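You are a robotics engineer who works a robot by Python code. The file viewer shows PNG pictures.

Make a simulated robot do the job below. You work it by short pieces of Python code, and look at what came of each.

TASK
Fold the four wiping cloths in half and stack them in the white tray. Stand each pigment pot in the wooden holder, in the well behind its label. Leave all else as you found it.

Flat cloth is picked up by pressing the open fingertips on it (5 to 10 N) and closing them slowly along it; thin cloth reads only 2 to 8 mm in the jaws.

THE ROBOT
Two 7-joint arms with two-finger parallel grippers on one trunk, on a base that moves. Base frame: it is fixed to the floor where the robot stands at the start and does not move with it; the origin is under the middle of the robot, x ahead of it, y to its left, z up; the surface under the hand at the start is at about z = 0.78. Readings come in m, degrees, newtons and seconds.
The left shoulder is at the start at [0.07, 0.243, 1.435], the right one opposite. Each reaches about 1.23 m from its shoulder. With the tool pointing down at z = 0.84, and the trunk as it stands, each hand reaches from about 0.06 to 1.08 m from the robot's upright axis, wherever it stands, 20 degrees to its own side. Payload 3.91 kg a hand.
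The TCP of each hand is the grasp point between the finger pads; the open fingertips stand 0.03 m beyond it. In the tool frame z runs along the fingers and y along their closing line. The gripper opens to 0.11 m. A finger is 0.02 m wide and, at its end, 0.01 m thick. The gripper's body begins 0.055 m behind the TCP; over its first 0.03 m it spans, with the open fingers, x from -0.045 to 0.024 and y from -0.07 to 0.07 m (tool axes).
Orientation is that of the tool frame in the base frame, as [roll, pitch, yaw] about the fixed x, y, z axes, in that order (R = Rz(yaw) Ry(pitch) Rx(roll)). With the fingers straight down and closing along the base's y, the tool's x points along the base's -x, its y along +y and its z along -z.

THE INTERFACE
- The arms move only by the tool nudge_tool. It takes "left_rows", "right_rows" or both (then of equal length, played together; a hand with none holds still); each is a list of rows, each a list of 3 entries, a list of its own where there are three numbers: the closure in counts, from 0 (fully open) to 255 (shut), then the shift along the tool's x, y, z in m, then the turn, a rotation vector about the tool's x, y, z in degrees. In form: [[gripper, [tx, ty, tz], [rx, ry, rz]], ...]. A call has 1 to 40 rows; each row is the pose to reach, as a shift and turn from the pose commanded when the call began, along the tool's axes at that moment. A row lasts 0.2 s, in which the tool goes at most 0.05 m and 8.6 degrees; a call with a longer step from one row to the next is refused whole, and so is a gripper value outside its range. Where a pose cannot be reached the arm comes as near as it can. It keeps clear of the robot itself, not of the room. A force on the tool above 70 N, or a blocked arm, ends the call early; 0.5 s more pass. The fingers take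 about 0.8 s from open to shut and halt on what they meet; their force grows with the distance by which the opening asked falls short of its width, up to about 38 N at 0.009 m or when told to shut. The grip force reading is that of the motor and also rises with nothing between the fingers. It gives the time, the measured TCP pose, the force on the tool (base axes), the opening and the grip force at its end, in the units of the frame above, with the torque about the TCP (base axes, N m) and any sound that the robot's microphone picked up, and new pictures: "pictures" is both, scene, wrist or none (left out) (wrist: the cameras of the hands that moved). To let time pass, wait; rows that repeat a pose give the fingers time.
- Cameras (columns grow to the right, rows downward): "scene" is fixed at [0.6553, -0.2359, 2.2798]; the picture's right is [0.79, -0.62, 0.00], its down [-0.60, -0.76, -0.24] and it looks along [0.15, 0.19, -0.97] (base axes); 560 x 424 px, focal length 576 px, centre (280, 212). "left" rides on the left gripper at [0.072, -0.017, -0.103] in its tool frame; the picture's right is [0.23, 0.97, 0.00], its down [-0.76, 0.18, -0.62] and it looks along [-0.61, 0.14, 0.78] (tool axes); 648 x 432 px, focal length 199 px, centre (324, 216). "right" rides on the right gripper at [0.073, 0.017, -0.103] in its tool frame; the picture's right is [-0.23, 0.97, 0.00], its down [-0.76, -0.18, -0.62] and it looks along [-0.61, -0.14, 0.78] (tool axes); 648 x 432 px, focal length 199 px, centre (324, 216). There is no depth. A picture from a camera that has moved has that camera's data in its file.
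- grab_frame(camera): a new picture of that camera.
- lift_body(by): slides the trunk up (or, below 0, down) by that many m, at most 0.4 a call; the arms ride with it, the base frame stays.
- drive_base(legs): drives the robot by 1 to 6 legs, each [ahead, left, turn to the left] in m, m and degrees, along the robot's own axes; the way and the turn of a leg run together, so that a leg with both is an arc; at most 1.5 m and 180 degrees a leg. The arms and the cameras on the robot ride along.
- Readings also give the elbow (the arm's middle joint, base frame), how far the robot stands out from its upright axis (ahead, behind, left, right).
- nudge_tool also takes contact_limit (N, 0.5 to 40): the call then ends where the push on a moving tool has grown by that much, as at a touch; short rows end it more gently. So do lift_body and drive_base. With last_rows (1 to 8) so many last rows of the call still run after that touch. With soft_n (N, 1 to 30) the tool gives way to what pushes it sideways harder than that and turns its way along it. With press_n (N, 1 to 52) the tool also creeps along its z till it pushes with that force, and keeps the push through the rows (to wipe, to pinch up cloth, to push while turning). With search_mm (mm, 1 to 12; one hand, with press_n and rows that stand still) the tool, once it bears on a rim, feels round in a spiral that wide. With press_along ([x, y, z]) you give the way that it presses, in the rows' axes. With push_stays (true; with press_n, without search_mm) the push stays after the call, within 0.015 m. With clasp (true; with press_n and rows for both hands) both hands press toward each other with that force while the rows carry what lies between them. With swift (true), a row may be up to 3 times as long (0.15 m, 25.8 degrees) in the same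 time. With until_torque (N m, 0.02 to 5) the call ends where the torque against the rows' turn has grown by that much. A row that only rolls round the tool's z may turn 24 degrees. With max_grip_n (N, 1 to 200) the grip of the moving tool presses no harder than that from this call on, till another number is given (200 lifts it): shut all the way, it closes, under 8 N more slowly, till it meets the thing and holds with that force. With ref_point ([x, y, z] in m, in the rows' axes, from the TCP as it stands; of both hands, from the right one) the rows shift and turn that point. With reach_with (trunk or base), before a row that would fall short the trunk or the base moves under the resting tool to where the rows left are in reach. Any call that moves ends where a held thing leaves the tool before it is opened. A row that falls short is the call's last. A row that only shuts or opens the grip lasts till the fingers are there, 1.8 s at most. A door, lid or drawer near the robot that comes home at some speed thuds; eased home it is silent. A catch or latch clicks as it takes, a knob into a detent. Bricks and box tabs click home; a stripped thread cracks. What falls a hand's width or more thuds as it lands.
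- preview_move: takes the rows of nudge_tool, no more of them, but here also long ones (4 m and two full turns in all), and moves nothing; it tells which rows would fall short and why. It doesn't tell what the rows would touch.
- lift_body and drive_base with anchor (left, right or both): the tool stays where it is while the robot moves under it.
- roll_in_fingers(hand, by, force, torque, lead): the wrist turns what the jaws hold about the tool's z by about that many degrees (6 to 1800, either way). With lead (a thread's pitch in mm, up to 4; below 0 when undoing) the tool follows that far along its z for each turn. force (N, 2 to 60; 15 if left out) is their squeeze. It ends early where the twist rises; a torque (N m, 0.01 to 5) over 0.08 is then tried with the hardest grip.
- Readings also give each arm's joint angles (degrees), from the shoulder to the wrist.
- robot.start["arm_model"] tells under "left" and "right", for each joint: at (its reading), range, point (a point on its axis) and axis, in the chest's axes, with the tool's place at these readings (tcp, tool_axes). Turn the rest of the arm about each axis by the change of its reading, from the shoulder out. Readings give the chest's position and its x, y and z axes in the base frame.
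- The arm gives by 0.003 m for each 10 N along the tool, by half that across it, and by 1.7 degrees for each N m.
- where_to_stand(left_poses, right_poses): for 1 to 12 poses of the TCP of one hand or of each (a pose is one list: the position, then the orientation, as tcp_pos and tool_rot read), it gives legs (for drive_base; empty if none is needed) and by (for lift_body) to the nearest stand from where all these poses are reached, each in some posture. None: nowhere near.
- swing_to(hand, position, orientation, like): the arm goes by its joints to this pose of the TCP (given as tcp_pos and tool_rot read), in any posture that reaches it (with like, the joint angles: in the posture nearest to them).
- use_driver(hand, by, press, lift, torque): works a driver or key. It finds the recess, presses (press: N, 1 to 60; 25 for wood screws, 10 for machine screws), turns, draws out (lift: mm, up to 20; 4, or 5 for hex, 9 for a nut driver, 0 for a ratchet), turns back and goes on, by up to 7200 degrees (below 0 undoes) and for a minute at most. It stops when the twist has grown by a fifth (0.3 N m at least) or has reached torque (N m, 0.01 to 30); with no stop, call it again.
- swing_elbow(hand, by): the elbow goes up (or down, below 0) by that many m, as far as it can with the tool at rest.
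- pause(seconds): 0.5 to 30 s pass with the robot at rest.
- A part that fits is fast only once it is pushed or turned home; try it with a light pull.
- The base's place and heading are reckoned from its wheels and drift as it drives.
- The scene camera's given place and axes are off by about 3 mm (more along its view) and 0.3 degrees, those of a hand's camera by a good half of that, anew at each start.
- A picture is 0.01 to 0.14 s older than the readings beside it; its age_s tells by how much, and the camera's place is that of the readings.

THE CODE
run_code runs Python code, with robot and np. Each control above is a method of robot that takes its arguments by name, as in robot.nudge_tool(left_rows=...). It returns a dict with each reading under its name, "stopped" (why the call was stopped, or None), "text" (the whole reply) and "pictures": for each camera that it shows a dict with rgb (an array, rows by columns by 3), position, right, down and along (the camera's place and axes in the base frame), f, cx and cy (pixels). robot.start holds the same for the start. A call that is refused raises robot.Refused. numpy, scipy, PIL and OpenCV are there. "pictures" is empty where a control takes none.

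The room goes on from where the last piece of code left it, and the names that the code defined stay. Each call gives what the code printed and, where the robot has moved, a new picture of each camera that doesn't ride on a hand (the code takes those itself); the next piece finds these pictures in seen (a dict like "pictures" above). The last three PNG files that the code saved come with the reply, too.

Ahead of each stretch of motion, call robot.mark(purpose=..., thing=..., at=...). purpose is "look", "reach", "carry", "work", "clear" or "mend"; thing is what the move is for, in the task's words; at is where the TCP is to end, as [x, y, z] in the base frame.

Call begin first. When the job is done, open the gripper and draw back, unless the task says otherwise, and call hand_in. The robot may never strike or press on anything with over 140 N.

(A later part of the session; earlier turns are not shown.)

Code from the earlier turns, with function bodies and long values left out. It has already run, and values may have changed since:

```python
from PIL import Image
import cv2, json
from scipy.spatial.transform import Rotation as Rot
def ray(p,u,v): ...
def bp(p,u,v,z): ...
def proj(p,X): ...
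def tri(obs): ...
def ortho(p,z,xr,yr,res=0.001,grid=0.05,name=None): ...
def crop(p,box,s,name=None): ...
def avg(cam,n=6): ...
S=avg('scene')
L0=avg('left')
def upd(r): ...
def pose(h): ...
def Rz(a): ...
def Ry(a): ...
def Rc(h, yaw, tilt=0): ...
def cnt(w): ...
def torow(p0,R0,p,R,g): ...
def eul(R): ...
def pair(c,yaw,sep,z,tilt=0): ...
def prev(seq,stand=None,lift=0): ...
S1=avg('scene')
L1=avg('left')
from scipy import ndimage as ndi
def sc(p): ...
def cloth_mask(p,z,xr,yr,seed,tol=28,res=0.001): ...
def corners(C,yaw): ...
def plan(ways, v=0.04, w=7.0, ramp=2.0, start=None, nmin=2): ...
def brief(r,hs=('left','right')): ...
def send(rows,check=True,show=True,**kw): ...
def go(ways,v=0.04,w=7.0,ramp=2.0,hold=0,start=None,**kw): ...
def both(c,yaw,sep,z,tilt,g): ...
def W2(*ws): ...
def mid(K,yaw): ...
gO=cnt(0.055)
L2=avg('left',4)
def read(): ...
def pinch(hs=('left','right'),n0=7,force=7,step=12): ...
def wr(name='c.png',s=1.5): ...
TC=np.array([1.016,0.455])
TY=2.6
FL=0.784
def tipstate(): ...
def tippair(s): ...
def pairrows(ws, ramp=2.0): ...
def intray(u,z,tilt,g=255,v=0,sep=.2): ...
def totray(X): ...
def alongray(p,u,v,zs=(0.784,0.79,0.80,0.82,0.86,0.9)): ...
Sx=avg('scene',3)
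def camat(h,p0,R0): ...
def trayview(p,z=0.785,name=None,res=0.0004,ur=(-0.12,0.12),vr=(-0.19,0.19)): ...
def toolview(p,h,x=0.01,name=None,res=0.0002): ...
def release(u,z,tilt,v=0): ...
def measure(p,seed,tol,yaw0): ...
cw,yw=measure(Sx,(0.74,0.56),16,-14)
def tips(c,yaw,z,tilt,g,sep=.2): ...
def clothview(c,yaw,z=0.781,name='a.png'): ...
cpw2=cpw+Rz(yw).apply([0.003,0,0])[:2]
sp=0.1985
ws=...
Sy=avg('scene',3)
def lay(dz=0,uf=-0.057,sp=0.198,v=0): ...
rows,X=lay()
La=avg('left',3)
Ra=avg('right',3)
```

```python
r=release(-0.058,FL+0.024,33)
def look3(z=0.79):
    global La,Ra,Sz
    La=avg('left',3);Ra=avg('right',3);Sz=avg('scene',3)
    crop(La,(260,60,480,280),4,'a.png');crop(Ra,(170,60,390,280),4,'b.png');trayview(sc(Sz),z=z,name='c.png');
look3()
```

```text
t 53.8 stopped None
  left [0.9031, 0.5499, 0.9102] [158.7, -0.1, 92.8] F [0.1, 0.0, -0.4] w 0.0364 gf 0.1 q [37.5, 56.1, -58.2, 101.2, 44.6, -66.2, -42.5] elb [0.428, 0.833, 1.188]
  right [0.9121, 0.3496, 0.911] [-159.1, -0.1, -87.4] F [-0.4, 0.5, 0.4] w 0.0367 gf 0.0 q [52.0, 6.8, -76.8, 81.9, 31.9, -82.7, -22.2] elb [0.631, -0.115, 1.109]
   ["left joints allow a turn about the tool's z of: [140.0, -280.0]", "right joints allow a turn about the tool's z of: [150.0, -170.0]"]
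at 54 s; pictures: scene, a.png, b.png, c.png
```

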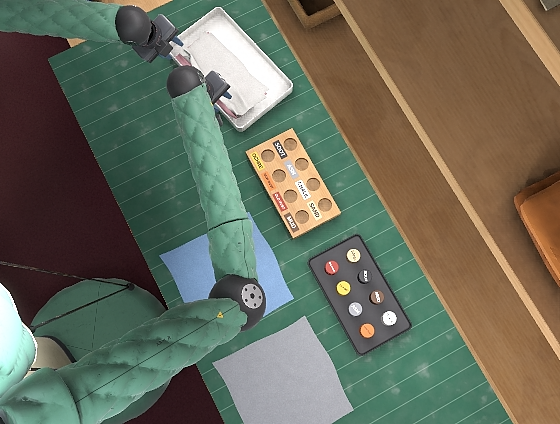

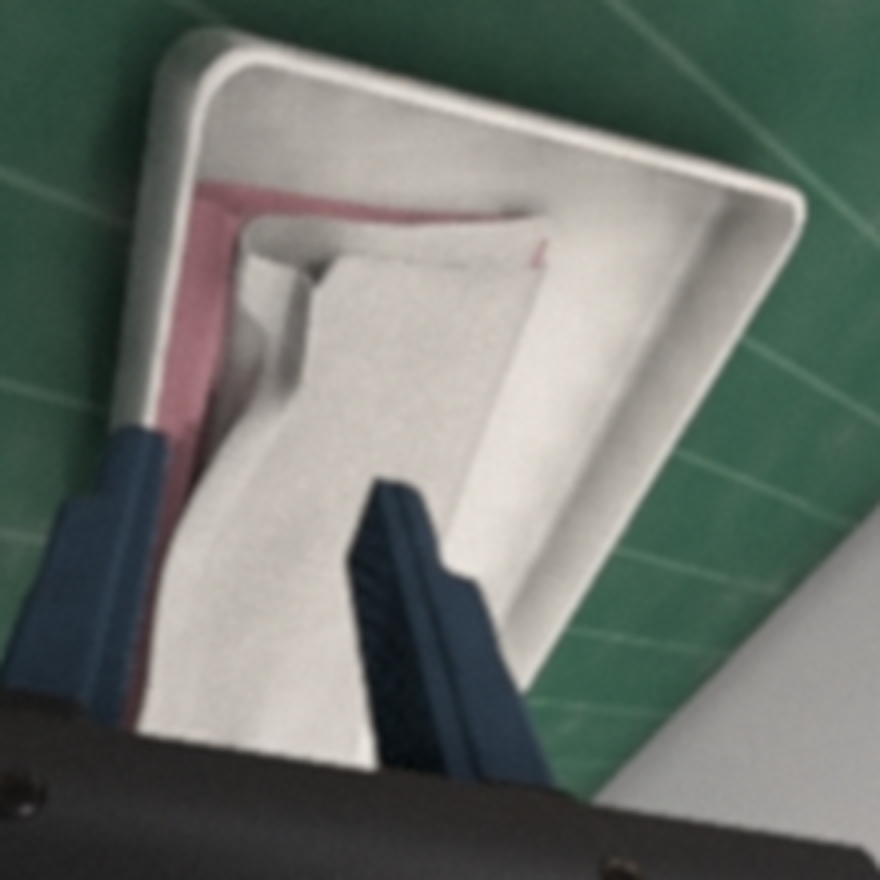

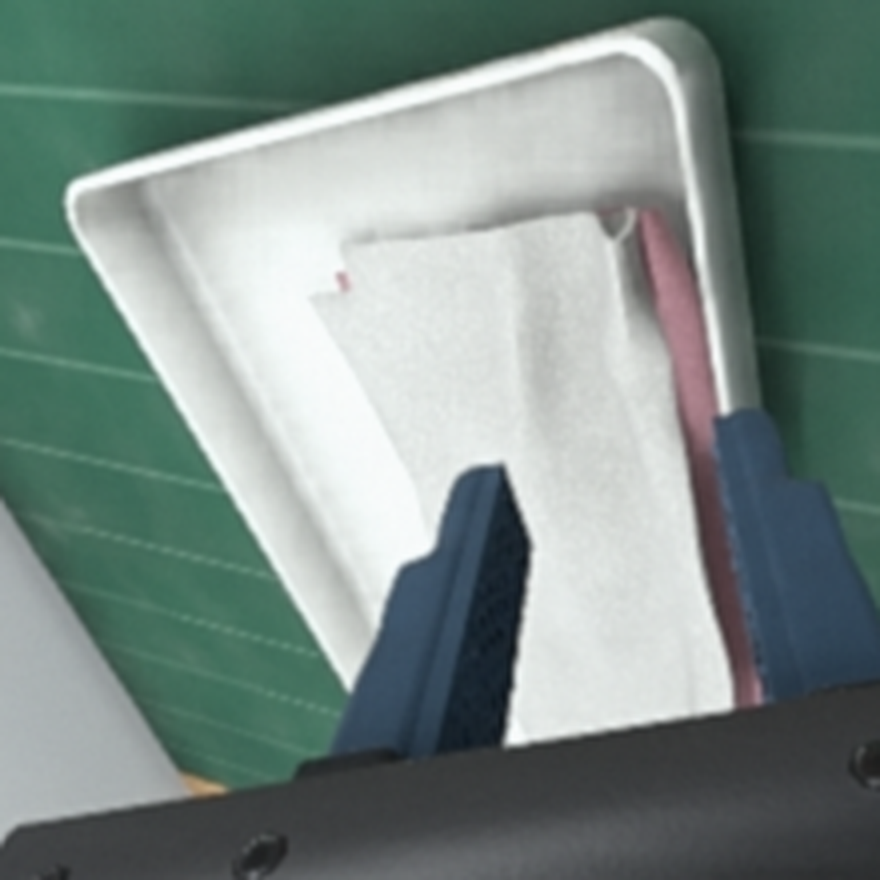

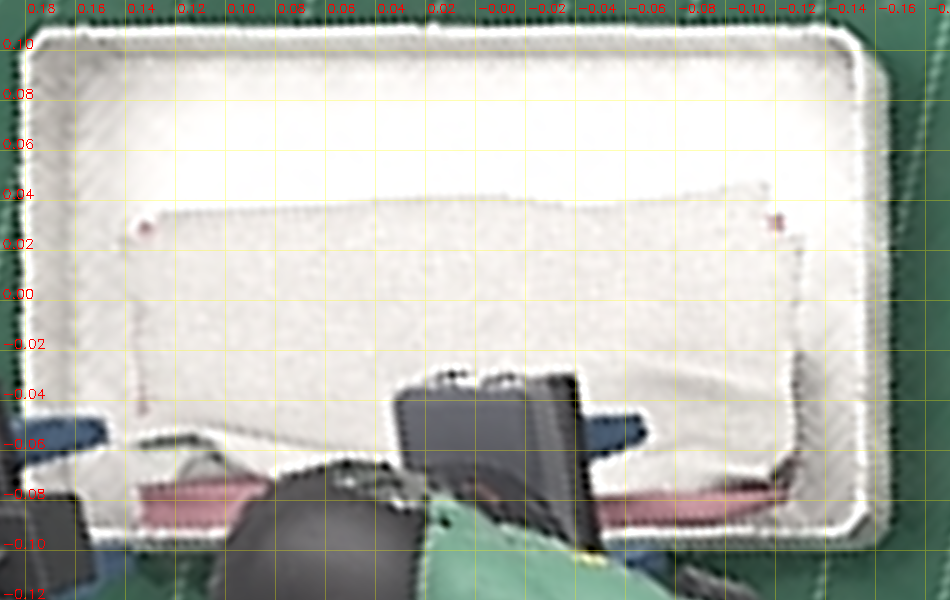

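```python
Sz=avg('scene',10); La=avg('left',8); Ra=avg('right',8)
def enh(p,box,s,name,lo=90,hi=255):
    a=np.clip((p['rgb'].astype(float)-lo)/(hi-lo),0,1); a=(a**1.3*255).astype(np.uint8)
    im=Image.fromarray(a).crop(box); im=im.resize((im.width*s,im.height*s),Image.BICUBIC); im.save(name)
enh(La,(290,90,410,250),7,'a.png',50,230); enh(Ra,(240,90,370,250),7,'b.png',50,245); enh(Sz,(170,20,280,130),9,'c.png',60,255)
cLb=camat('left',np.array([0.938,0.551,0.8326]),Rot.from_euler('xyz',[147.2,0.1,92.4],degrees=True))
cRb=camat('right',np.array([0.9475,0.353,0.8326]),Rot.from_euler('xyz',[-146.7,-0.3,-87.5],degrees=True))
for nm,o in(('pink ridge L',[(cLb,260+175/4,60+300/4),(La,260+238/4,60+214/4)]),('white bottom corner L',[(cLb,260+555/4,60+254/4),(La,260+552/4,60+215/4)]),('white top corner L',[(cLb,260+548/4,60+320/4),(La,260+545/4,60+266/4)]),('pink fold R',[(cRb,170+760/4,60+297/4),(Ra,170+655/4,60+210/4)]),('white corner R',[(cRb,170+322/4,60+344/4),(Ra,170+310/4,60+295/4)])):
    X_,e=tri(o); print(nm,totray(X_),e)
```

```text
pink ridge L [-0.0743  0.1295  0.7939] [array([-1.4,  1.3]), array([ 1. , -0.9])]
white bottom corner L [0.0301 0.1412 0.7859] [array([ 0.2, -0.3]), array([-0.1,  0.2])]
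white top corner L [0.031  0.1279 0.7911] [array([ 0.2, -0.3]), array([-0.2,  0.2])]
pink fold R [-0.0774 -0.1257  0.7835] [array([-0.7, -0.6]), array([0.5, 0.3])]
white corner R [ 0.0473 -0.1185  0.7861] [array([-0.1, -0.2]), array([0.1, 0.2])]
at 54 s; pictures: a.png, b.png, c.png
```

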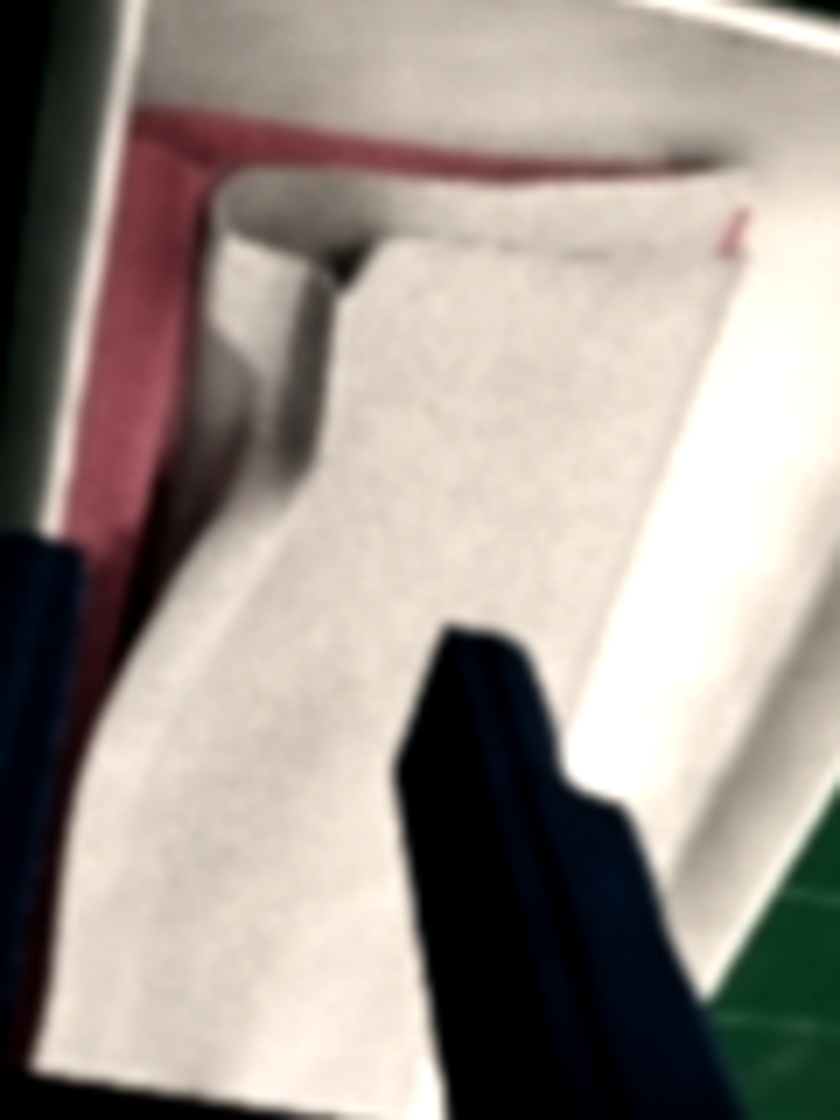

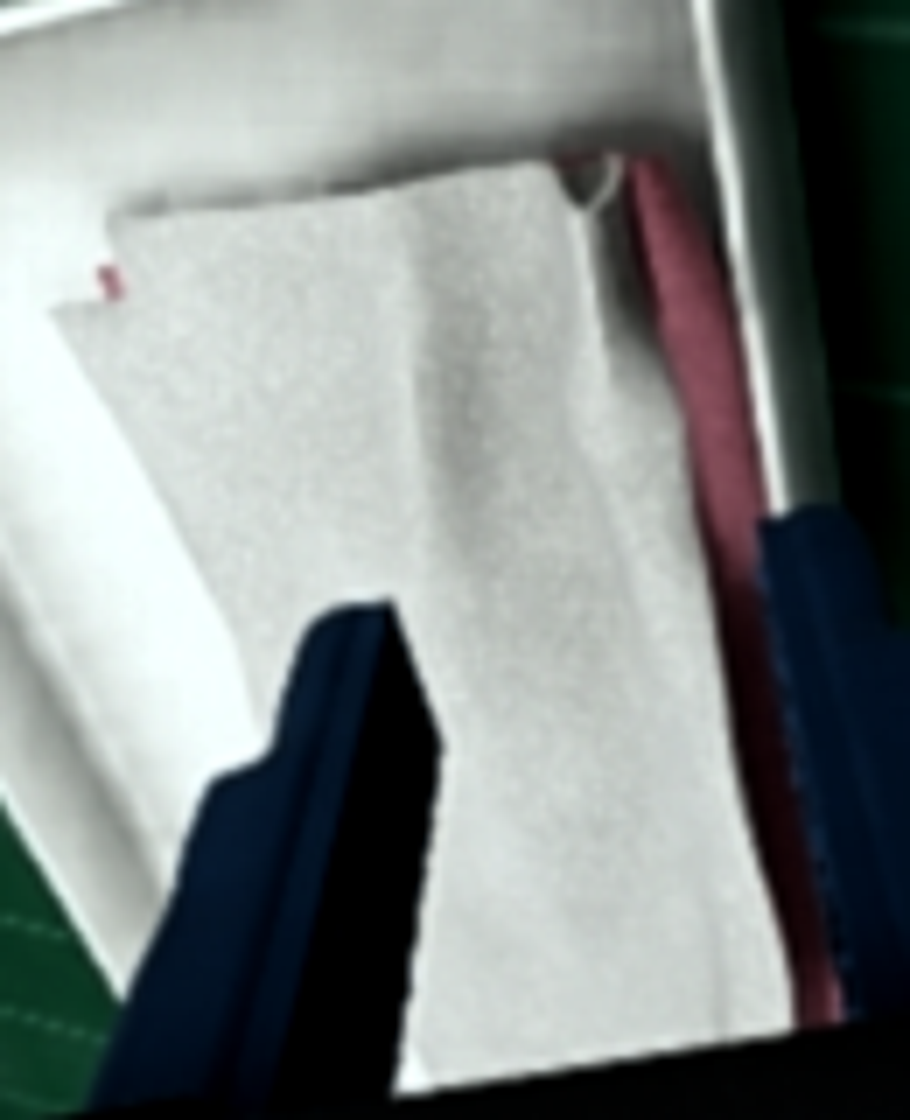

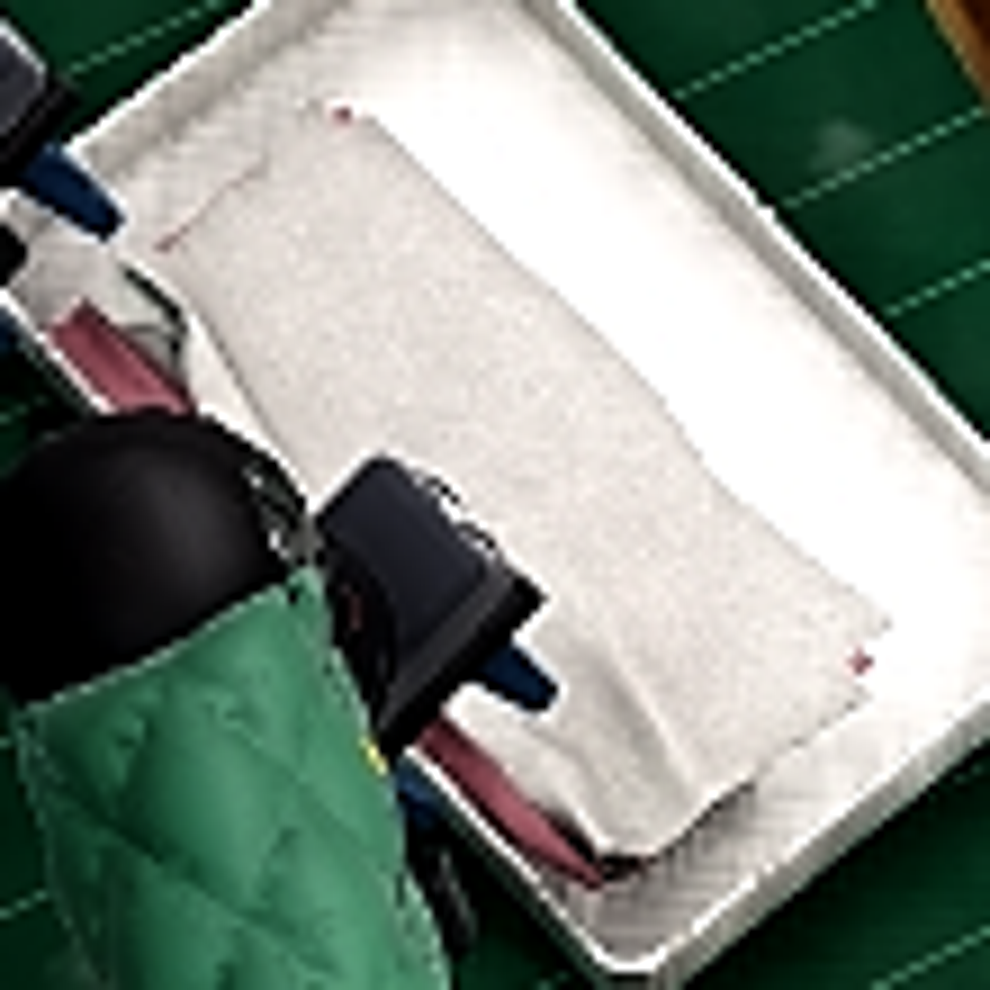

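```python
def al(p,u,v,zs): print([totray(bp(p,u,v,z)).round(4).tolist() for z in zs])
print('L base');al(La,290+385/7,90+240/7,(0.790,0.793))
print('L apex');al(La,290+342/7,90+295/7,(0.80,0.805,0.81,0.815))
print('L knee2');al(La,290+225/7,90+238/7,(0.795,0.80,0.805,0.81))
print('L knee');al(La,290+245/7,90+172/7,(0.788,0.79,0.795))
print('L ridge mid');al(La,290+320/7,90+460/7,(0.80,0.805,0.81,0.815)); al(La,290+80/7,90+770/7,(0.80,0.805,0.81,0.815))
print('R base');al(Ra,240+545/7,90+160/7,(0.790,0.795))
print('R apex');al(Ra,240+585/7,90+212/7,(0.80,0.805,0.81,0.815))
print('R knee');al(Ra,240+618/7,90+160/7,(0.79,0.795,0.80))
print('R ridge mid');al(Ra,240+690/7,90+450/7,(0.80,0.805,0.81,0.815)); al(Ra,240+790/7,90+1000/7,(0.80,0.805,0.81,0.815))
print('scene');
for u,v in((135,262),(190,310),(240,390),(640,855),(560,805),(450,715)): al(sc(Sz),170+u/9,20+v/9,(0.80,0.81))
```

```text
L base
[[-0.0405, 0.1213, 0.79], [-0.0423, 0.122, 0.793]]
L apex
[[-0.0511, 0.1149, 0.8], [-0.0539, 0.1163, 0.805], [-0.0566, 0.1177, 0.81], [-0.0594, 0.1192, 0.815]]
L knee2
[[-0.0703, 0.1193, 0.795], [-0.0726, 0.1206, 0.8], [-0.0748, 0.1219, 0.805], [-0.077, 0.1232, 0.81]]
L knee
[[-0.0663, 0.1272, 0.788], [-0.0672, 0.1277, 0.79], [-0.0694, 0.1287, 0.795]]
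L ridge mid
[[-0.0469, 0.0879, 0.8], [-0.0497, 0.0901, 0.805], [-0.0526, 0.0922, 0.81], [-0.0555, 0.0943, 0.815]]
[[-0.0786, 0.0244, 0.8], [-0.0807, 0.0281, 0.805], [-0.0828, 0.0318, 0.81], [-0.0848, 0.0355, 0.815]]
R base
[[-0.0617, -0.1298, 0.79], [-0.0641, -0.1308, 0.795]]
R apex
[[-0.0708, -0.1241, 0.8], [-0.073, -0.1253, 0.805], [-0.0753, -0.1265, 0.81], [-0.0775, -0.1276, 0.815]]
R knee
[[-0.0734, -0.1281, 0.79], [-0.0754, -0.1291, 0.795], [-0.0775, -0.1302, 0.8]]
R ridge mid
[[-0.08, -0.0867, 0.8], [-0.0819, -0.0889, 0.805], [-0.0839, -0.091, 0.81], [-0.0859, -0.0931, 0.815]]
[[-0.0788, 0.0368, 0.8], [-0.0808, 0.0317, 0.805], [-0.0828, 0.0265, 0.81], [-0.0848, 0.0213, 0.815]]
scene
[[-0.0564, 0.1294, 0.8], [-0.0587, 0.124, 0.81]]
[[-0.0537, 0.1051, 0.8], [-0.056, 0.0998, 0.81]]
[[-0.0591, 0.0733, 0.8], [-0.0614, 0.0682, 0.81]]
[[-0.0644, -0.1285, 0.8], [-0.0666, -0.1323, 0.81]]
[[-0.0724, -0.0999, 0.8], [-0.0746, -0.1038, 0.81]]
[[-0.0791, -0.0548, 0.8], [-0.0812, -0.059, 0.81]]
at 54 s; pictures: none, as the robot has not moved
```

```python
def lt(u,z,tilt,v=0.107,h='left',g=170):
    s=intray(u,z,tilt,g,v,0.0); p,R=tippair(s)[h]; return (p,R,g)
robot.mark(purpose='mend',thing='white wiping cloth (smooth the fold)',at=[float(x) for x in lt(-0.05,0.8106,20)[0]])
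r=go({'left':[lt(-0.02,0.845,20),lt(-0.006,0.812,20)]},v=0.022,show=False)
r=go({'left':[lt(-0.015,0.808,20),lt(-0.035,0.8085,20),lt(-0.051,0.8095,20)]},v=0.007)
La1=avg('left',3); enh(La1,(270,90,410,250),6,'a.png',50,230)
r=go({'left':[lt(-0.053,0.83,20),lt(-0.09,0.875,18)]},v=0.02)
La=avg('left',5);Sz=avg('scene',5); enh(La,(290,90,410,250),7,'b.png',50,230);enh(Sz,(170,20,280,130),9,'c.png',60,255)
```

```text
t 58.0 stopped None
  left [0.9502, 0.5584, 0.8373] [160.2, -0.2, 92.7] F [0.1, -0.1, -0.5] w 0.0364 gf 0.0 q [37.8, 49.6, -59.0, 88.2, 45.0, -61.8, -48.7] elb [0.457, 0.793, 1.152]
   ["left joints allow a turn about the tool's z of: [130.0, -280.0]"]
t 59.7 stopped None
  left [0.9123, 0.5575, 0.9036] [162.0, 0.1, 92.3] F [-0.1, -0.1, -0.4] w 0.0364 gf 0.1 q [38.0, 55.0, -57.5, 98.2, 48.3, -67.7, -46.5] elb [0.435, 0.827, 1.184]
   ["left joints allow a turn about the tool's z of: [130.0, -280.0]"]
at 60 s; pictures: scene, a.png, b.png, c.png
```

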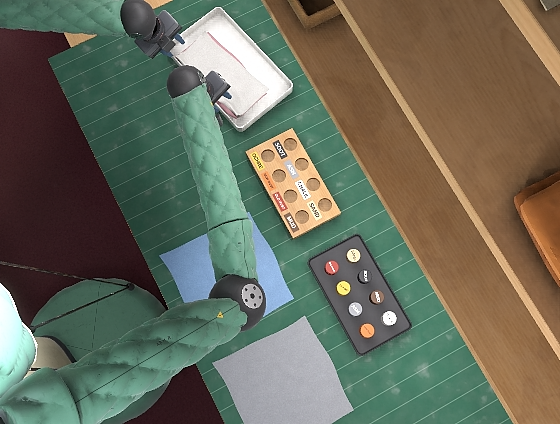

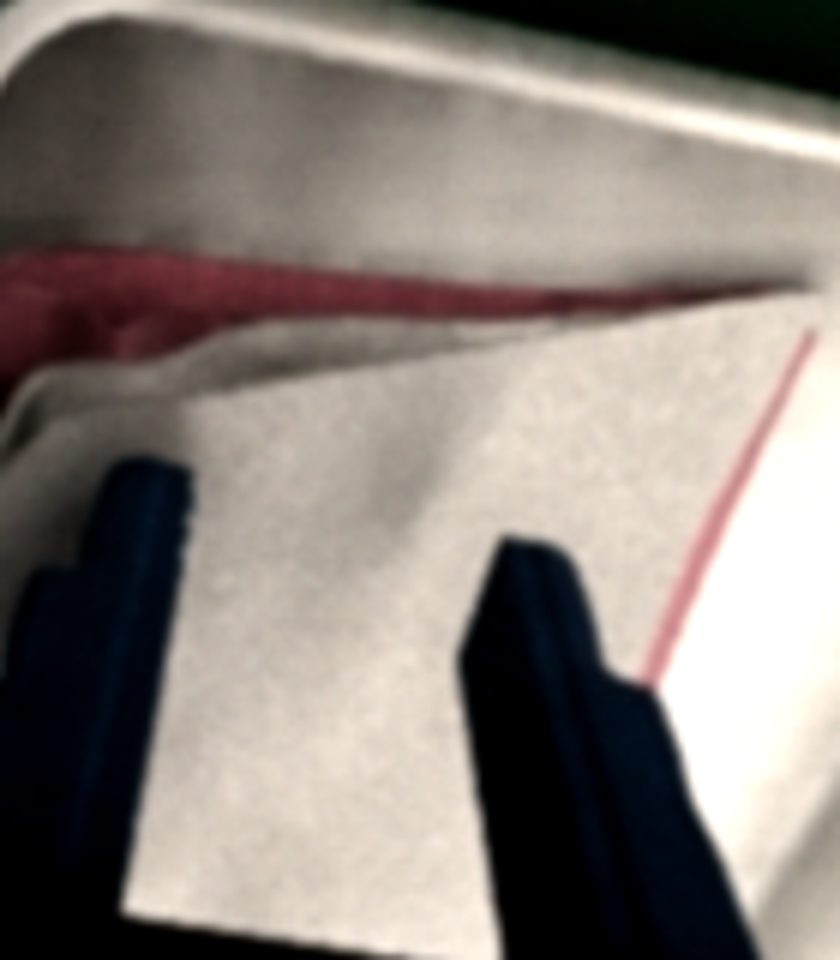

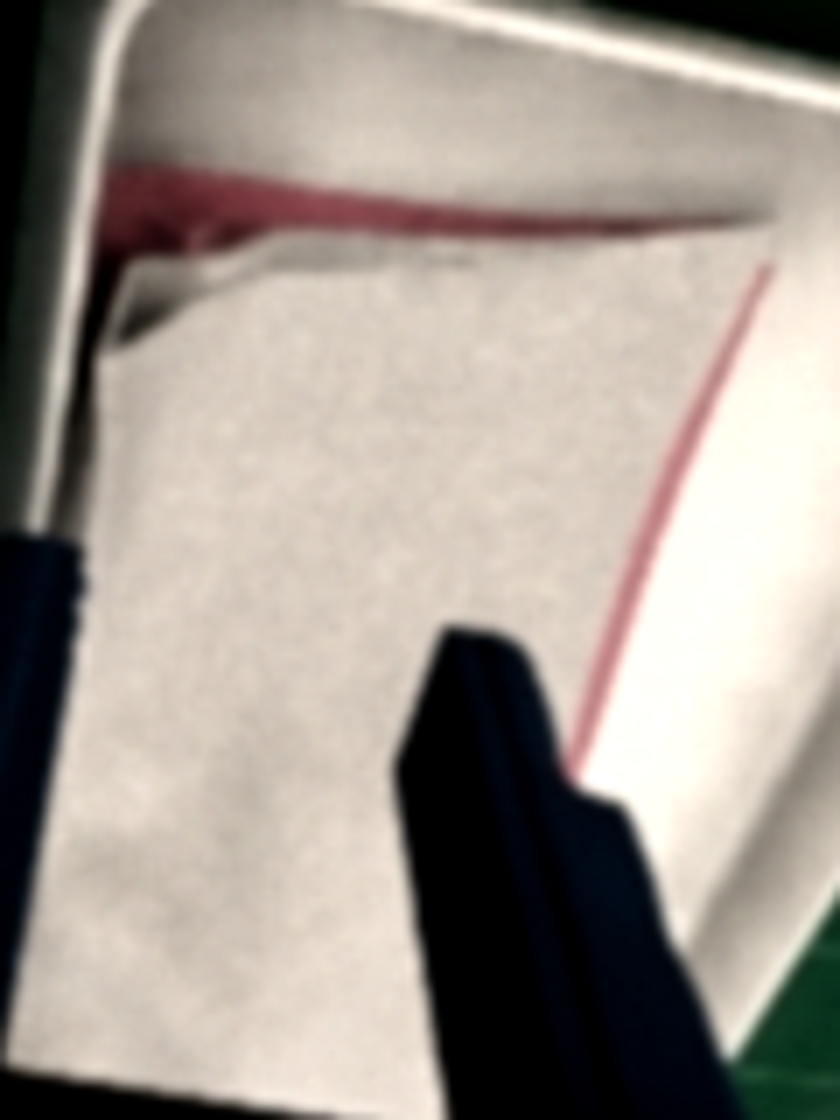

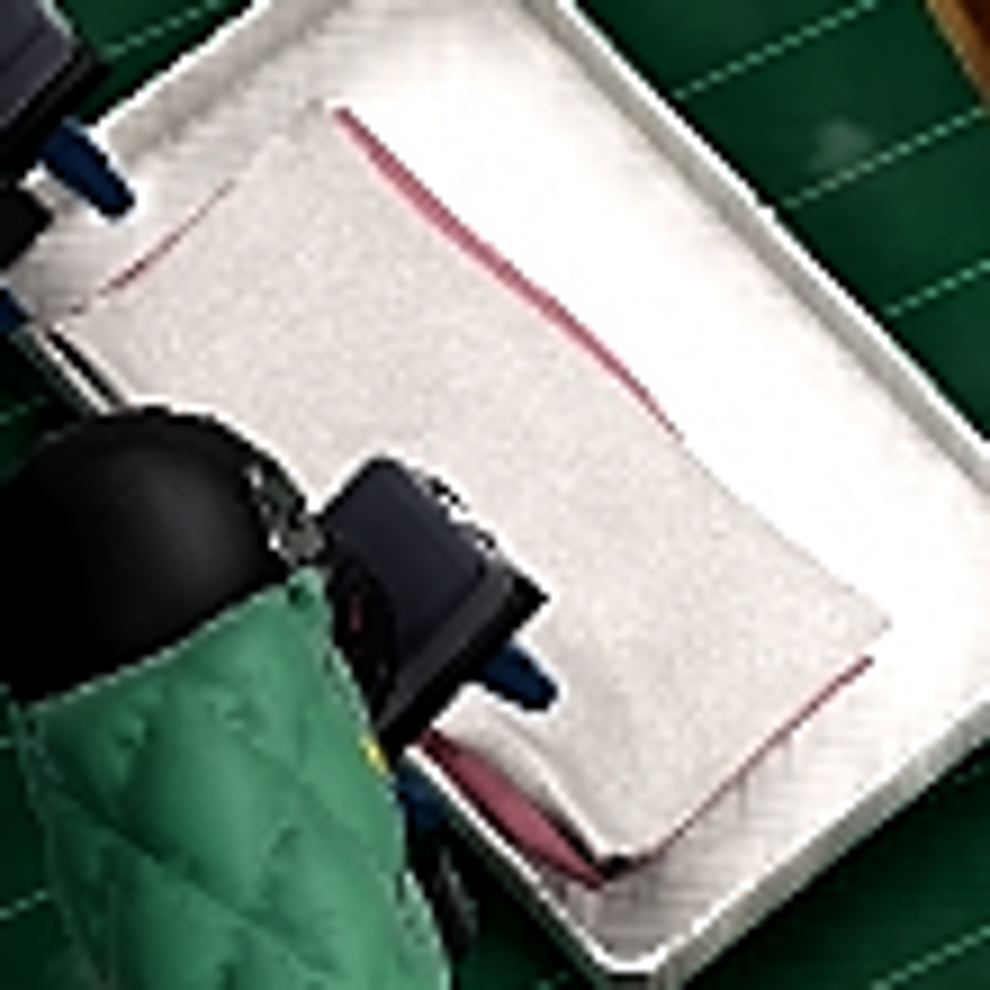

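```python
La=avg('left',24);Ra=avg('right',24);Sz=avg('scene',24)
def hp(p,z,name,gain=9,res=0.0004):
    q={k:p[k] for k in('rgb','f','cx','cy')}; q['position']=totray(p['position'])
    for k in('right','down','along'): q[k]=Rz(-TY).apply(p[k])
    im=ortho(q,z,(-0.12,0.12),(-0.19,0.19),res=res,grid=0).astype(np.float32); g=im.mean(2)
    d=cv2.GaussianBlur(g,(0,0),2)-cv2.medianBlur(g.astype(np.uint8),41).astype(np.float32)
    o=np.clip(128+gain*d,0,255).astype(np.uint8); o=np.dstack([o]*3)
    for u in np.arange(-0.1,0.11,0.02):
        r=int((0.12-u)/res); cv2.line(o,(0,r),(25,r),(255,0,0),1); cv2.putText(o,'%.2f'%u,(28,r+4),0,.4,(255,0,0),1)
    for v in np.arange(-0.16,0.17,0.04):
        r=int((0.19-v)/res); cv2.line(o,(r,0),(r,25),(255,0,0),1); cv2.putText(o,'%.2f'%v,(r+2,35),0,.4,(255,0,0),1)
    Image.fromarray(o).save(name)
hp(La,0.79,'a.png');hp(Ra,0.79,'b.png');hp(sc(Sz),0.79,'c.png',gain=7)
```

```text
at 60 s; pictures: a.png, b.png, c.png
```

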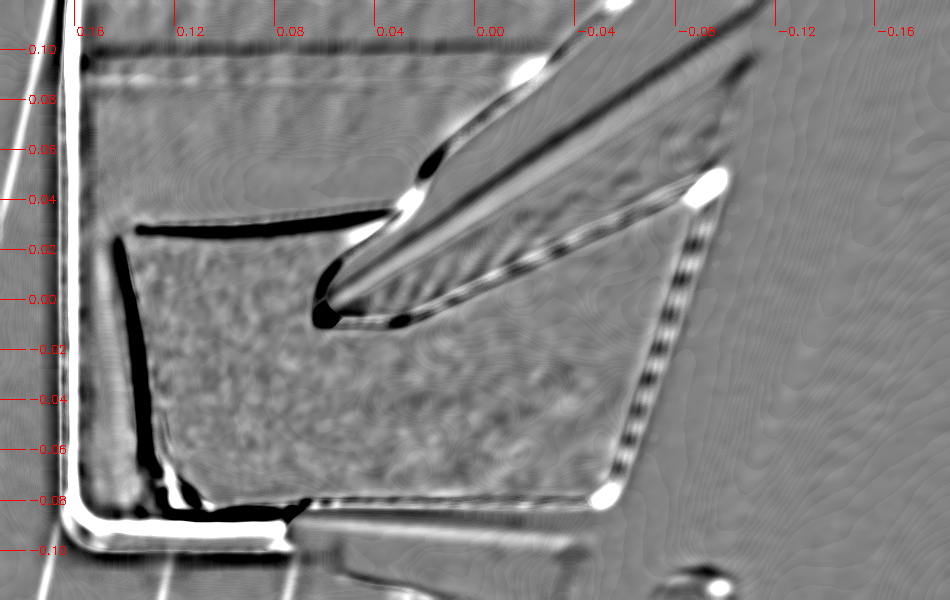

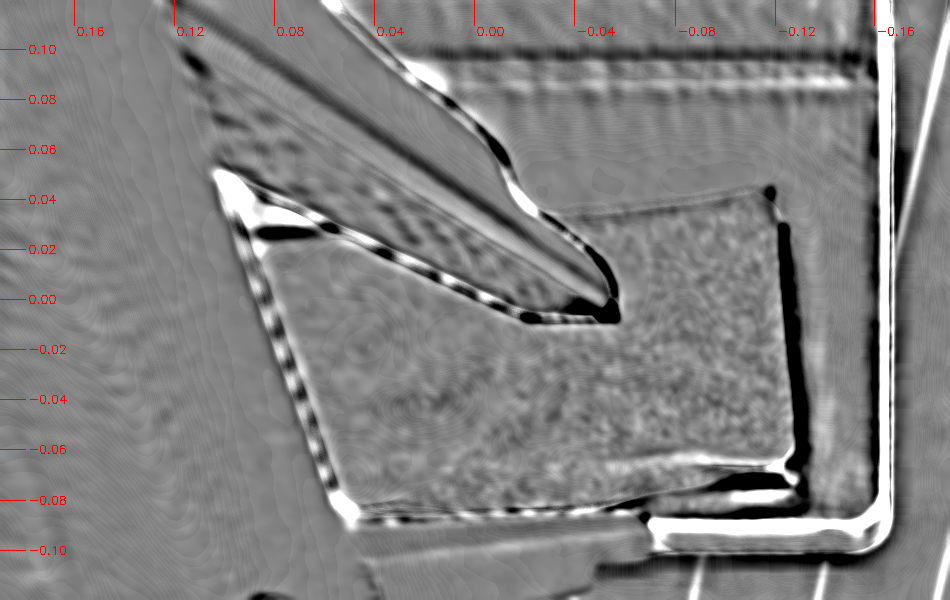

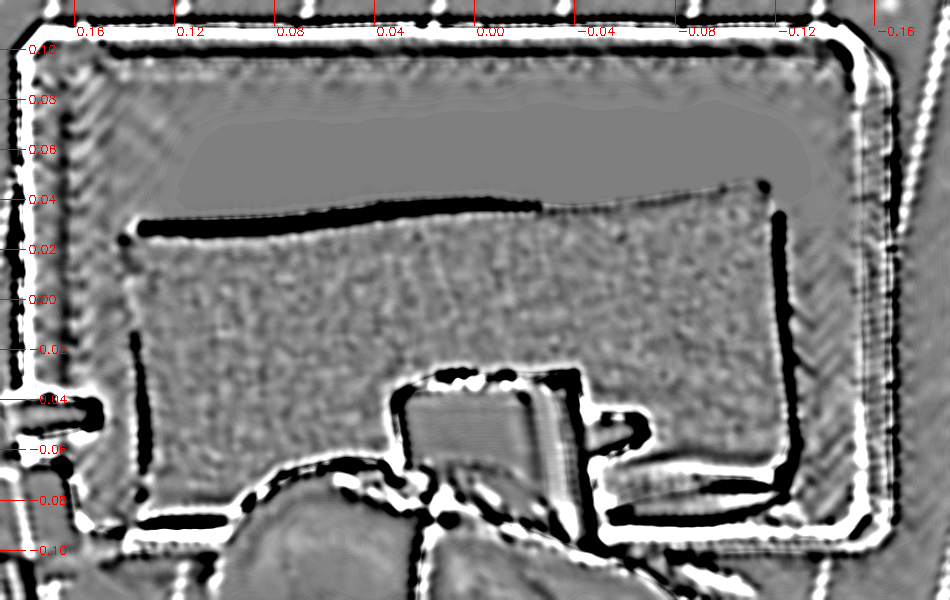

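```python
def trayimg(p,z,res=0.0005,ur=(-0.10,0.06),vr=(-0.15,0.15)):
    q={k:p[k] for k in('rgb','f','cx','cy')}; q['position']=totray(p['position'])
    for k in('right','down','along'): q[k]=Rz(-TY).apply(p[k])
    return ortho(q,z,ur,vr,res=res,grid=0).astype(np.float32)
outs=[]
for p in(La,Ra,sc(Sz)):
    g=trayimg(p,0.79,res=0.0003)[...,1]
    d=ndi.gaussian_filter(g,(3,22))-ndi.gaussian_filter(g,(14,22))
    o=np.dstack([np.clip(128+45*d,0,255).astype(np.uint8)]*3).copy()
    for u in np.arange(-0.08,0.06,0.02):
        r=int((0.06-u)/.0003); cv2.line(o,(0,r),(25,r),(255,0,0),1); cv2.putText(o,'%.2f'%u,(28,r+4),0,.4,(255,0,0),1)
    outs.append(o[:400])
Image.fromarray(np.vstack(outs)).save('a.png')
enh(La1,(270,110,420,230),7,'b.png',140,225)
enh(La,(295,105,415,215),8,'c.png',150,235)
```

```text
at 60 s; pictures: a.png, b.png, c.png
```

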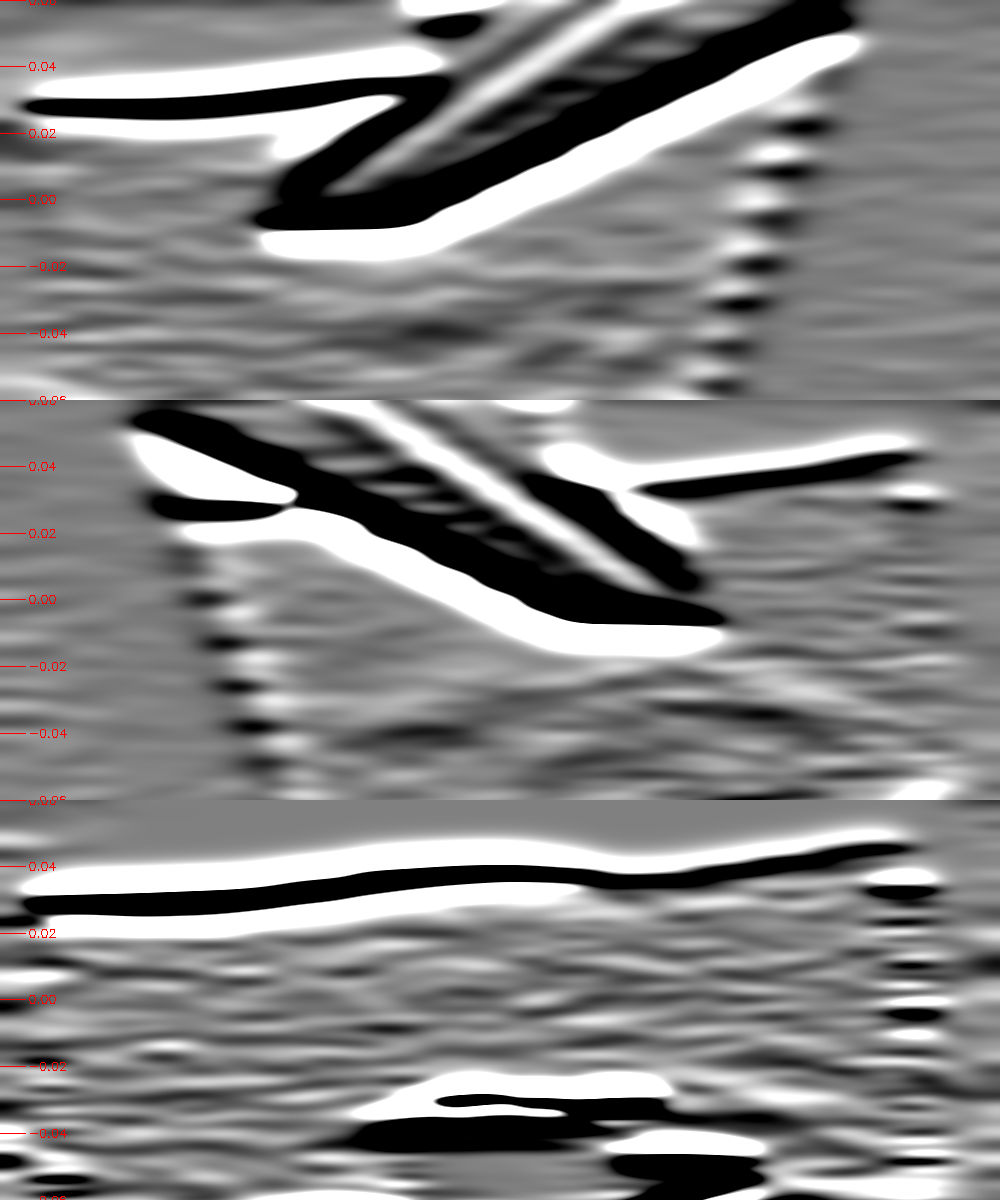

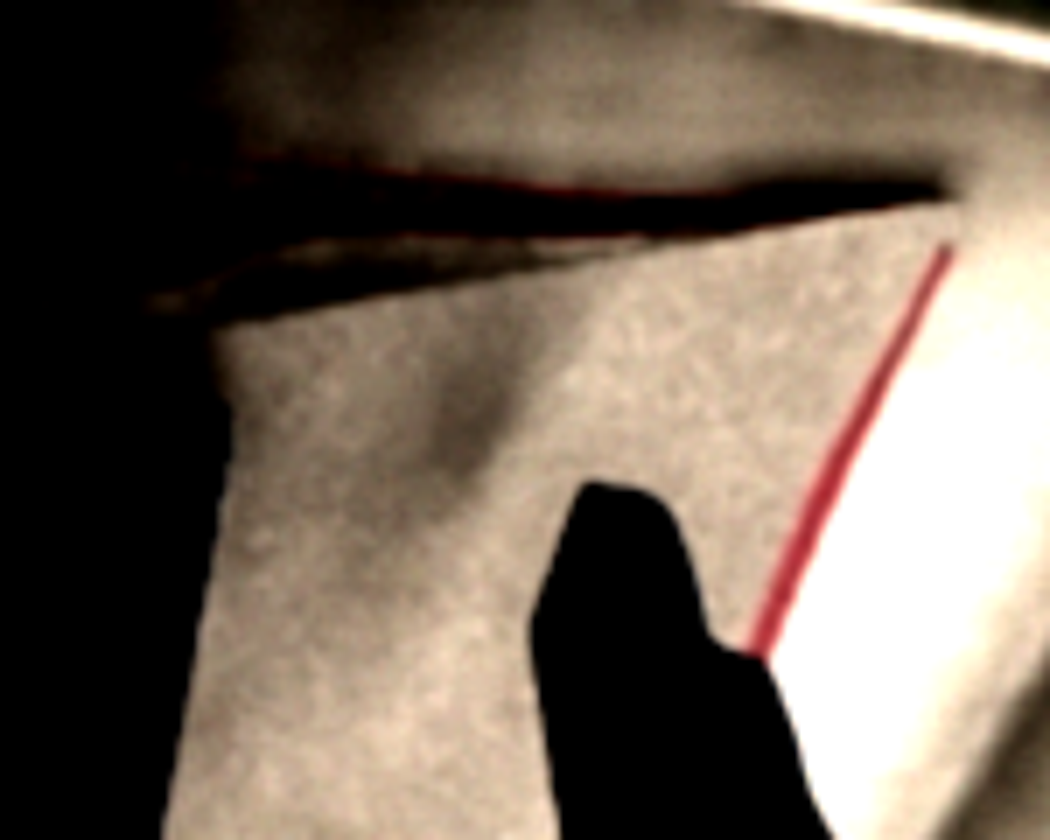

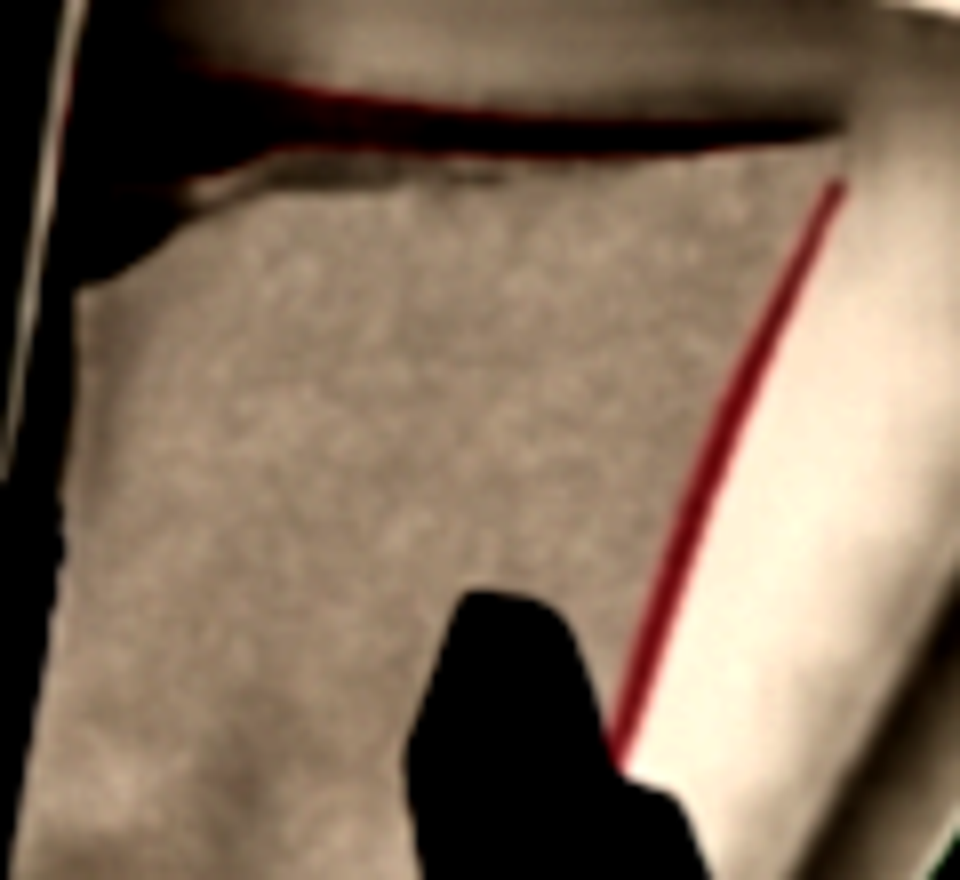

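```python
def frameimg(p,c,yaw,z,ur,vr,res=0.0005):
    q={k:p[k] for k in('rgb','f','cx','cy')}; q['position']=Rz(-yaw).apply(p['position']-[c[0],c[1],0])
    for k in('right','down','along'): q[k]=Rz(-yaw).apply(p[k])
    g=ortho(q,z,ur,vr,res=res,grid=0).astype(np.float32).mean(2)
    return (ndi.gaussian_filter(g,2.2)-ndi.gaussian_filter(g,9)).astype(np.float32)
res=0.0005
def match(pnow,pflat,c,yaw,u0,v0,hu=0.02,hv=0.03,z=0.79):
    F=frameimg(pflat,c,yaw,0.781,(-0.15,0.15),(-0.15,0.15)); F=np.clip(F,-2.5,2.5); best=[]
    for a in range(-8,9,1):
        cc=TC+Rz(TY).apply([u0,v0,0])[:2]
        T=np.clip(frameimg(pnow,cc,TY+a,z,(-hu-.01,hu+.01),(-hv-.01,hv+.01))[20:-20,20:-20],-2.5,2.5)
        M=cv2.matchTemplate(F,T,cv2.TM_CCOEFF_NORMED); i,j=np.unravel_index(M.argmax(),M.shape)
        best.append((round(float(M.max()),2),a,round(0.15-(i+T.shape[0]/2)*res,4),round(0.15-(j+T.shape[1]/2)*res,4),round(float(M.std()),3)))
    best.sort(reverse=True); return best[:2]
for nm,pn,pts in(('La',La,[(-0.02,0.095),(-0.045,0.08),(-0.04,0.02),(0.005,0.1)]),('Ra',Ra,[(-0.005,-0.09),(0.01,-0.085),(-0.04,-0.03)]),('Sz',sc(Sz),[(-0.01,0.08),(-0.0,0.0),(0.0,-0.07)])):
    for u0,v0 in pts:
        for fn,pf in(('L1',L1),('L0',L0),('L2',L2),('Sx',sc(Sx)),('S',sc(S))):
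            print(nm,(u0,v0),fn,match(pn,pf,cw,yw,u0,v0,hu=0.016 if nm!='Sz' else 0.02,hv=0.026 if nm!='Sz' else 0.04)[0])
```

```text
La (-0.02, 0.095) L1 (0.99, -1, np.float64(-0.0235), np.float64(-0.0605), 0.079)
La (-0.02, 0.095) L0 (0.81, 4, np.float64(-0.117), np.float64(0.1215), 0.118)
La (-0.02, 0.095) L2 (1.0, 8, np.float64(0.1135), np.float64(0.0265), 0.077)
La (-0.02, 0.095) Sx (0.72, 7, np.float64(0.097), np.float64(0.0895), 0.091)
La (-0.02, 0.095) S (0.71, 7, np.float64(0.097), np.float64(0.0895), 0.102)
La (-0.045, 0.08) L1 (0.78, 8, np.float64(0.07), np.float64(0.0765), 0.073)
La (-0.045, 0.08) L0 (0.75, -8, np.float64(-0.123), np.float64(0.1065), 0.094)
La (-0.045, 0.08) L2 (1.0, 8, np.float64(0.0985), np.float64(0.022), 0.076)
La (-0.045, 0.08) Sx (0.71, 8, np.float64(0.0695), np.float64(0.077), 0.079)
La (-0.045, 0.08) S (0.71, 8, np.float64(0.0695), np.float64(0.077), 0.084)
La (-0.04, 0.02) L1 (1.0, 3, np.float64(-0.0445), np.float64(-0.019), 0.12)
La (-0.04, 0.02) L0 (1.0, 7, np.float64(-0.122), np.float64(0.1065), 0.14)
La (-0.04, 0.02) L2 (1.0, 8, np.float64(0.102), np.float64(0.023), 0.071)
La (-0.04, 0.02) Sx (0.46, 8, np.float64(-0.1305), np.float64(0.0215), 0.118)
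La (-0.04, 0.02) S (0.47, 8, np.float64(-0.1305), np.float64(0.0315), 0.11)
La (0.005, 0.1) L1 (0.85, 6, np.float64(-0.032), np.float64(-0.0435), 0.098)
La (0.005, 0.1) L0 (1.0, -7, np.float64(-0.1255), np.float64(0.1065), 0.129)
La (0.005, 0.1) L2 (1.0, 8, np.float64(0.119), np.float64(0.0275), 0.091)
La (0.005, 0.1) Sx (0.42, -8, np.float64(-0.133), np.float64(-0.058), 0.092)
La (0.005, 0.1) S (0.42, 8, np.float64(0.1135), np.float64(-0.042), 0.09)
Ra (-0.005, -0.09) L1 (0.62, -5, np.float64(-0.016), np.float64(-0.0755), 0.071)
Ra (-0.005, -0.09) L0 (0.67, 7, np.float64(-0.126), np.float64(0.092), 0.107)
Ra (-0.005, -0.09) L2 (1.0, 8, np.float64(0.125), np.float64(0.028), 0.089)
Ra (-0.005, -0.09) Sx (0.4, 8, np.float64(0.06), np.float64(0.0955), 0.081)
Ra (-0.005, -0.09) S (0.4, 8, np.float64(0.06), np.float64(0.0955), 0.087)
Ra (0.01, -0.085) L1 (0.9, 2, np.float64(-0.021), np.float64(-0.0655), 0.094)
Ra (0.01, -0.085) L0 (0.73, -3, np.float64(-0.1265), np.float64(0.09), 0.119)
Ra (0.01, -0.085) L2 (1.0, 8, np.float64(0.1165), np.float64(0.027), 0.09)
Ra (0.01, -0.085) Sx (0.38, 8, np.float64(-0.0935), np.float64(0.1005), 0.089)
Ra (0.01, -0.085) S (0.45, 8, np.float64(-0.09), np.float64(-0.1125), 0.106)
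Ra (-0.04, -0.03) L1 (1.0, 3, np.float64(-0.0295), np.float64(-0.049), 0.096)
Ra (-0.04, -0.03) L0 (1.0, 8, np.float64(-0.117), np.float64(0.1215), 0.099)
Ra (-0.04, -0.03) L2 (1.0, 8, np.float64(0.1055), np.float64(0.024), 0.056)
Ra (-0.04, -0.03) Sx (0.45, 5, np.float64(0.0525), np.float64(-0.041), 0.085)
Ra (-0.04, -0.03) S (0.45, 5, np.float64(0.0525), np.float64(-0.041), 0.095)
Sz (-0.01, 0.08) L1 (0.61, 7, np.float64(0.105), np.float64(0.0715), 0.045)
Sz (-0.01, 0.08) L0 (0.42, 1, np.float64(-0.129), np.float64(0.109), 0.053)
Sz (-0.01, 0.08) L2 (1.0, 8, np.float64(0.068), np.float64(0.028), 0.036)
Sz (-0.01, 0.08) Sx (0.69, 8, np.float64(0.1045), np.float64(0.072), 0.058)
Sz (-0.01, 0.08) S (0.7, 8, np.float64(0.1045), np.float64(0.072), 0.057)
Sz (-0.0, 0.0) L1 (0.58, 6, np.float64(0.1045), np.float64(-0.01), 0.048)
Sz (-0.0, 0.0) L0 (0.55, -5, np.float64(-0.1295), np.float64(0.1075), 0.06)
Sz (-0.0, 0.0) L2 (1.0, 8, np.float64(0.109), np.float64(0.04), 0.042)
Sz (-0.0, 0.0) Sx (0.5, 7, np.float64(0.104), np.float64(-0.01), 0.059)
Sz (-0.0, 0.0) S (0.5, 7, np.float64(0.104), np.float64(-0.01), 0.057)
Sz (0.0, -0.07) L1 (0.49, 2, np.float64(0.0985), np.float64(-0.081), 0.044)
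Sz (0.0, -0.07) L0 (0.36, 1, np.float64(0.0985), np.float64(-0.08), 0.056)
Sz (0.0, -0.07) L2 (1.0, 8, np.float64(0.031), np.float64(0.0165), 0.041)
Sz (0.0, -0.07) Sx (0.51, 2, np.float64(0.0975), np.float64(-0.0815), 0.056)
Sz (0.0, -0.07) S (0.29, 1, np.float64(0.098), np.float64(-0.0815), 0.056)
at 60 s; pictures: none, as the robot has not moved
```

```python
cb,yb=measure(S1,(0.66,0),20,-11)
cpb=mid(cb+[0,-0.001],yb)
ws=[(tips(cpb+[0.06,0.12],yb+3,0.885,5,gO),0.04),(tips(cpb+[0.005,0.012],yb,0.85,0,gO),0.03),(tips(cpb,yb,0.82,0,gO),0.02)]
rows,X=pairrows(ws); print(len(X))
robot.mark(purpose='reach',thing='blue wiping cloth',at=[float(x) for x in tippair(tips(cpb,yb,0.782,0,gO))['left'][0]])
r=send(rows)
clothview(cpb,yb); Sz=avg('scene',8); trayview(sc(Sz),z=0.79,name='c.png');
```

```text
[[ 0.809  0.096]
 [ 0.76  -0.158]
 [ 0.505 -0.105]
 [ 0.553  0.147]] [ 0.6567 -0.005 ] -10.851924959243886 -11.503862540368601 [0.2587 0.2604 0.2565 0.261 ]
-0.1 u -0.1279 0.1306 v -0.1278 0.1283
0 u -0.1243 0.1389 v -0.1366 0.1275
0.1 u -0.126 0.1317 v -0.1318 0.1252
18
t 64.2 stopped None
  left [0.6779, 0.0881, 0.8495] [179.7, -0.2, 79.1] F [0.1, 0.1, -0.1] w 0.0556 gf 0.0 q [36.3, 21.8, -74.0, 106.5, 40.2, -95.1, -25.3] elb [0.523, 0.569, 1.0259]
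  right [0.6404, -0.1091, 0.8474] [180.0, 0.3, -100.8] F [0.2, 0.1, -0.1] w 0.0556 gf 0.0 q [30.8, 56.9, -69.5, 120.0, 47.9, -78.5, -18.5] elb [0.371, -0.516, 1.163]
   ["left joints allow a turn about the tool's z of: [180.0, -190.0]", "right joints allow a turn about the tool's z of: [260.0, -160.0]"]
at 64 s; pictures: scene, a.png, c.png
```

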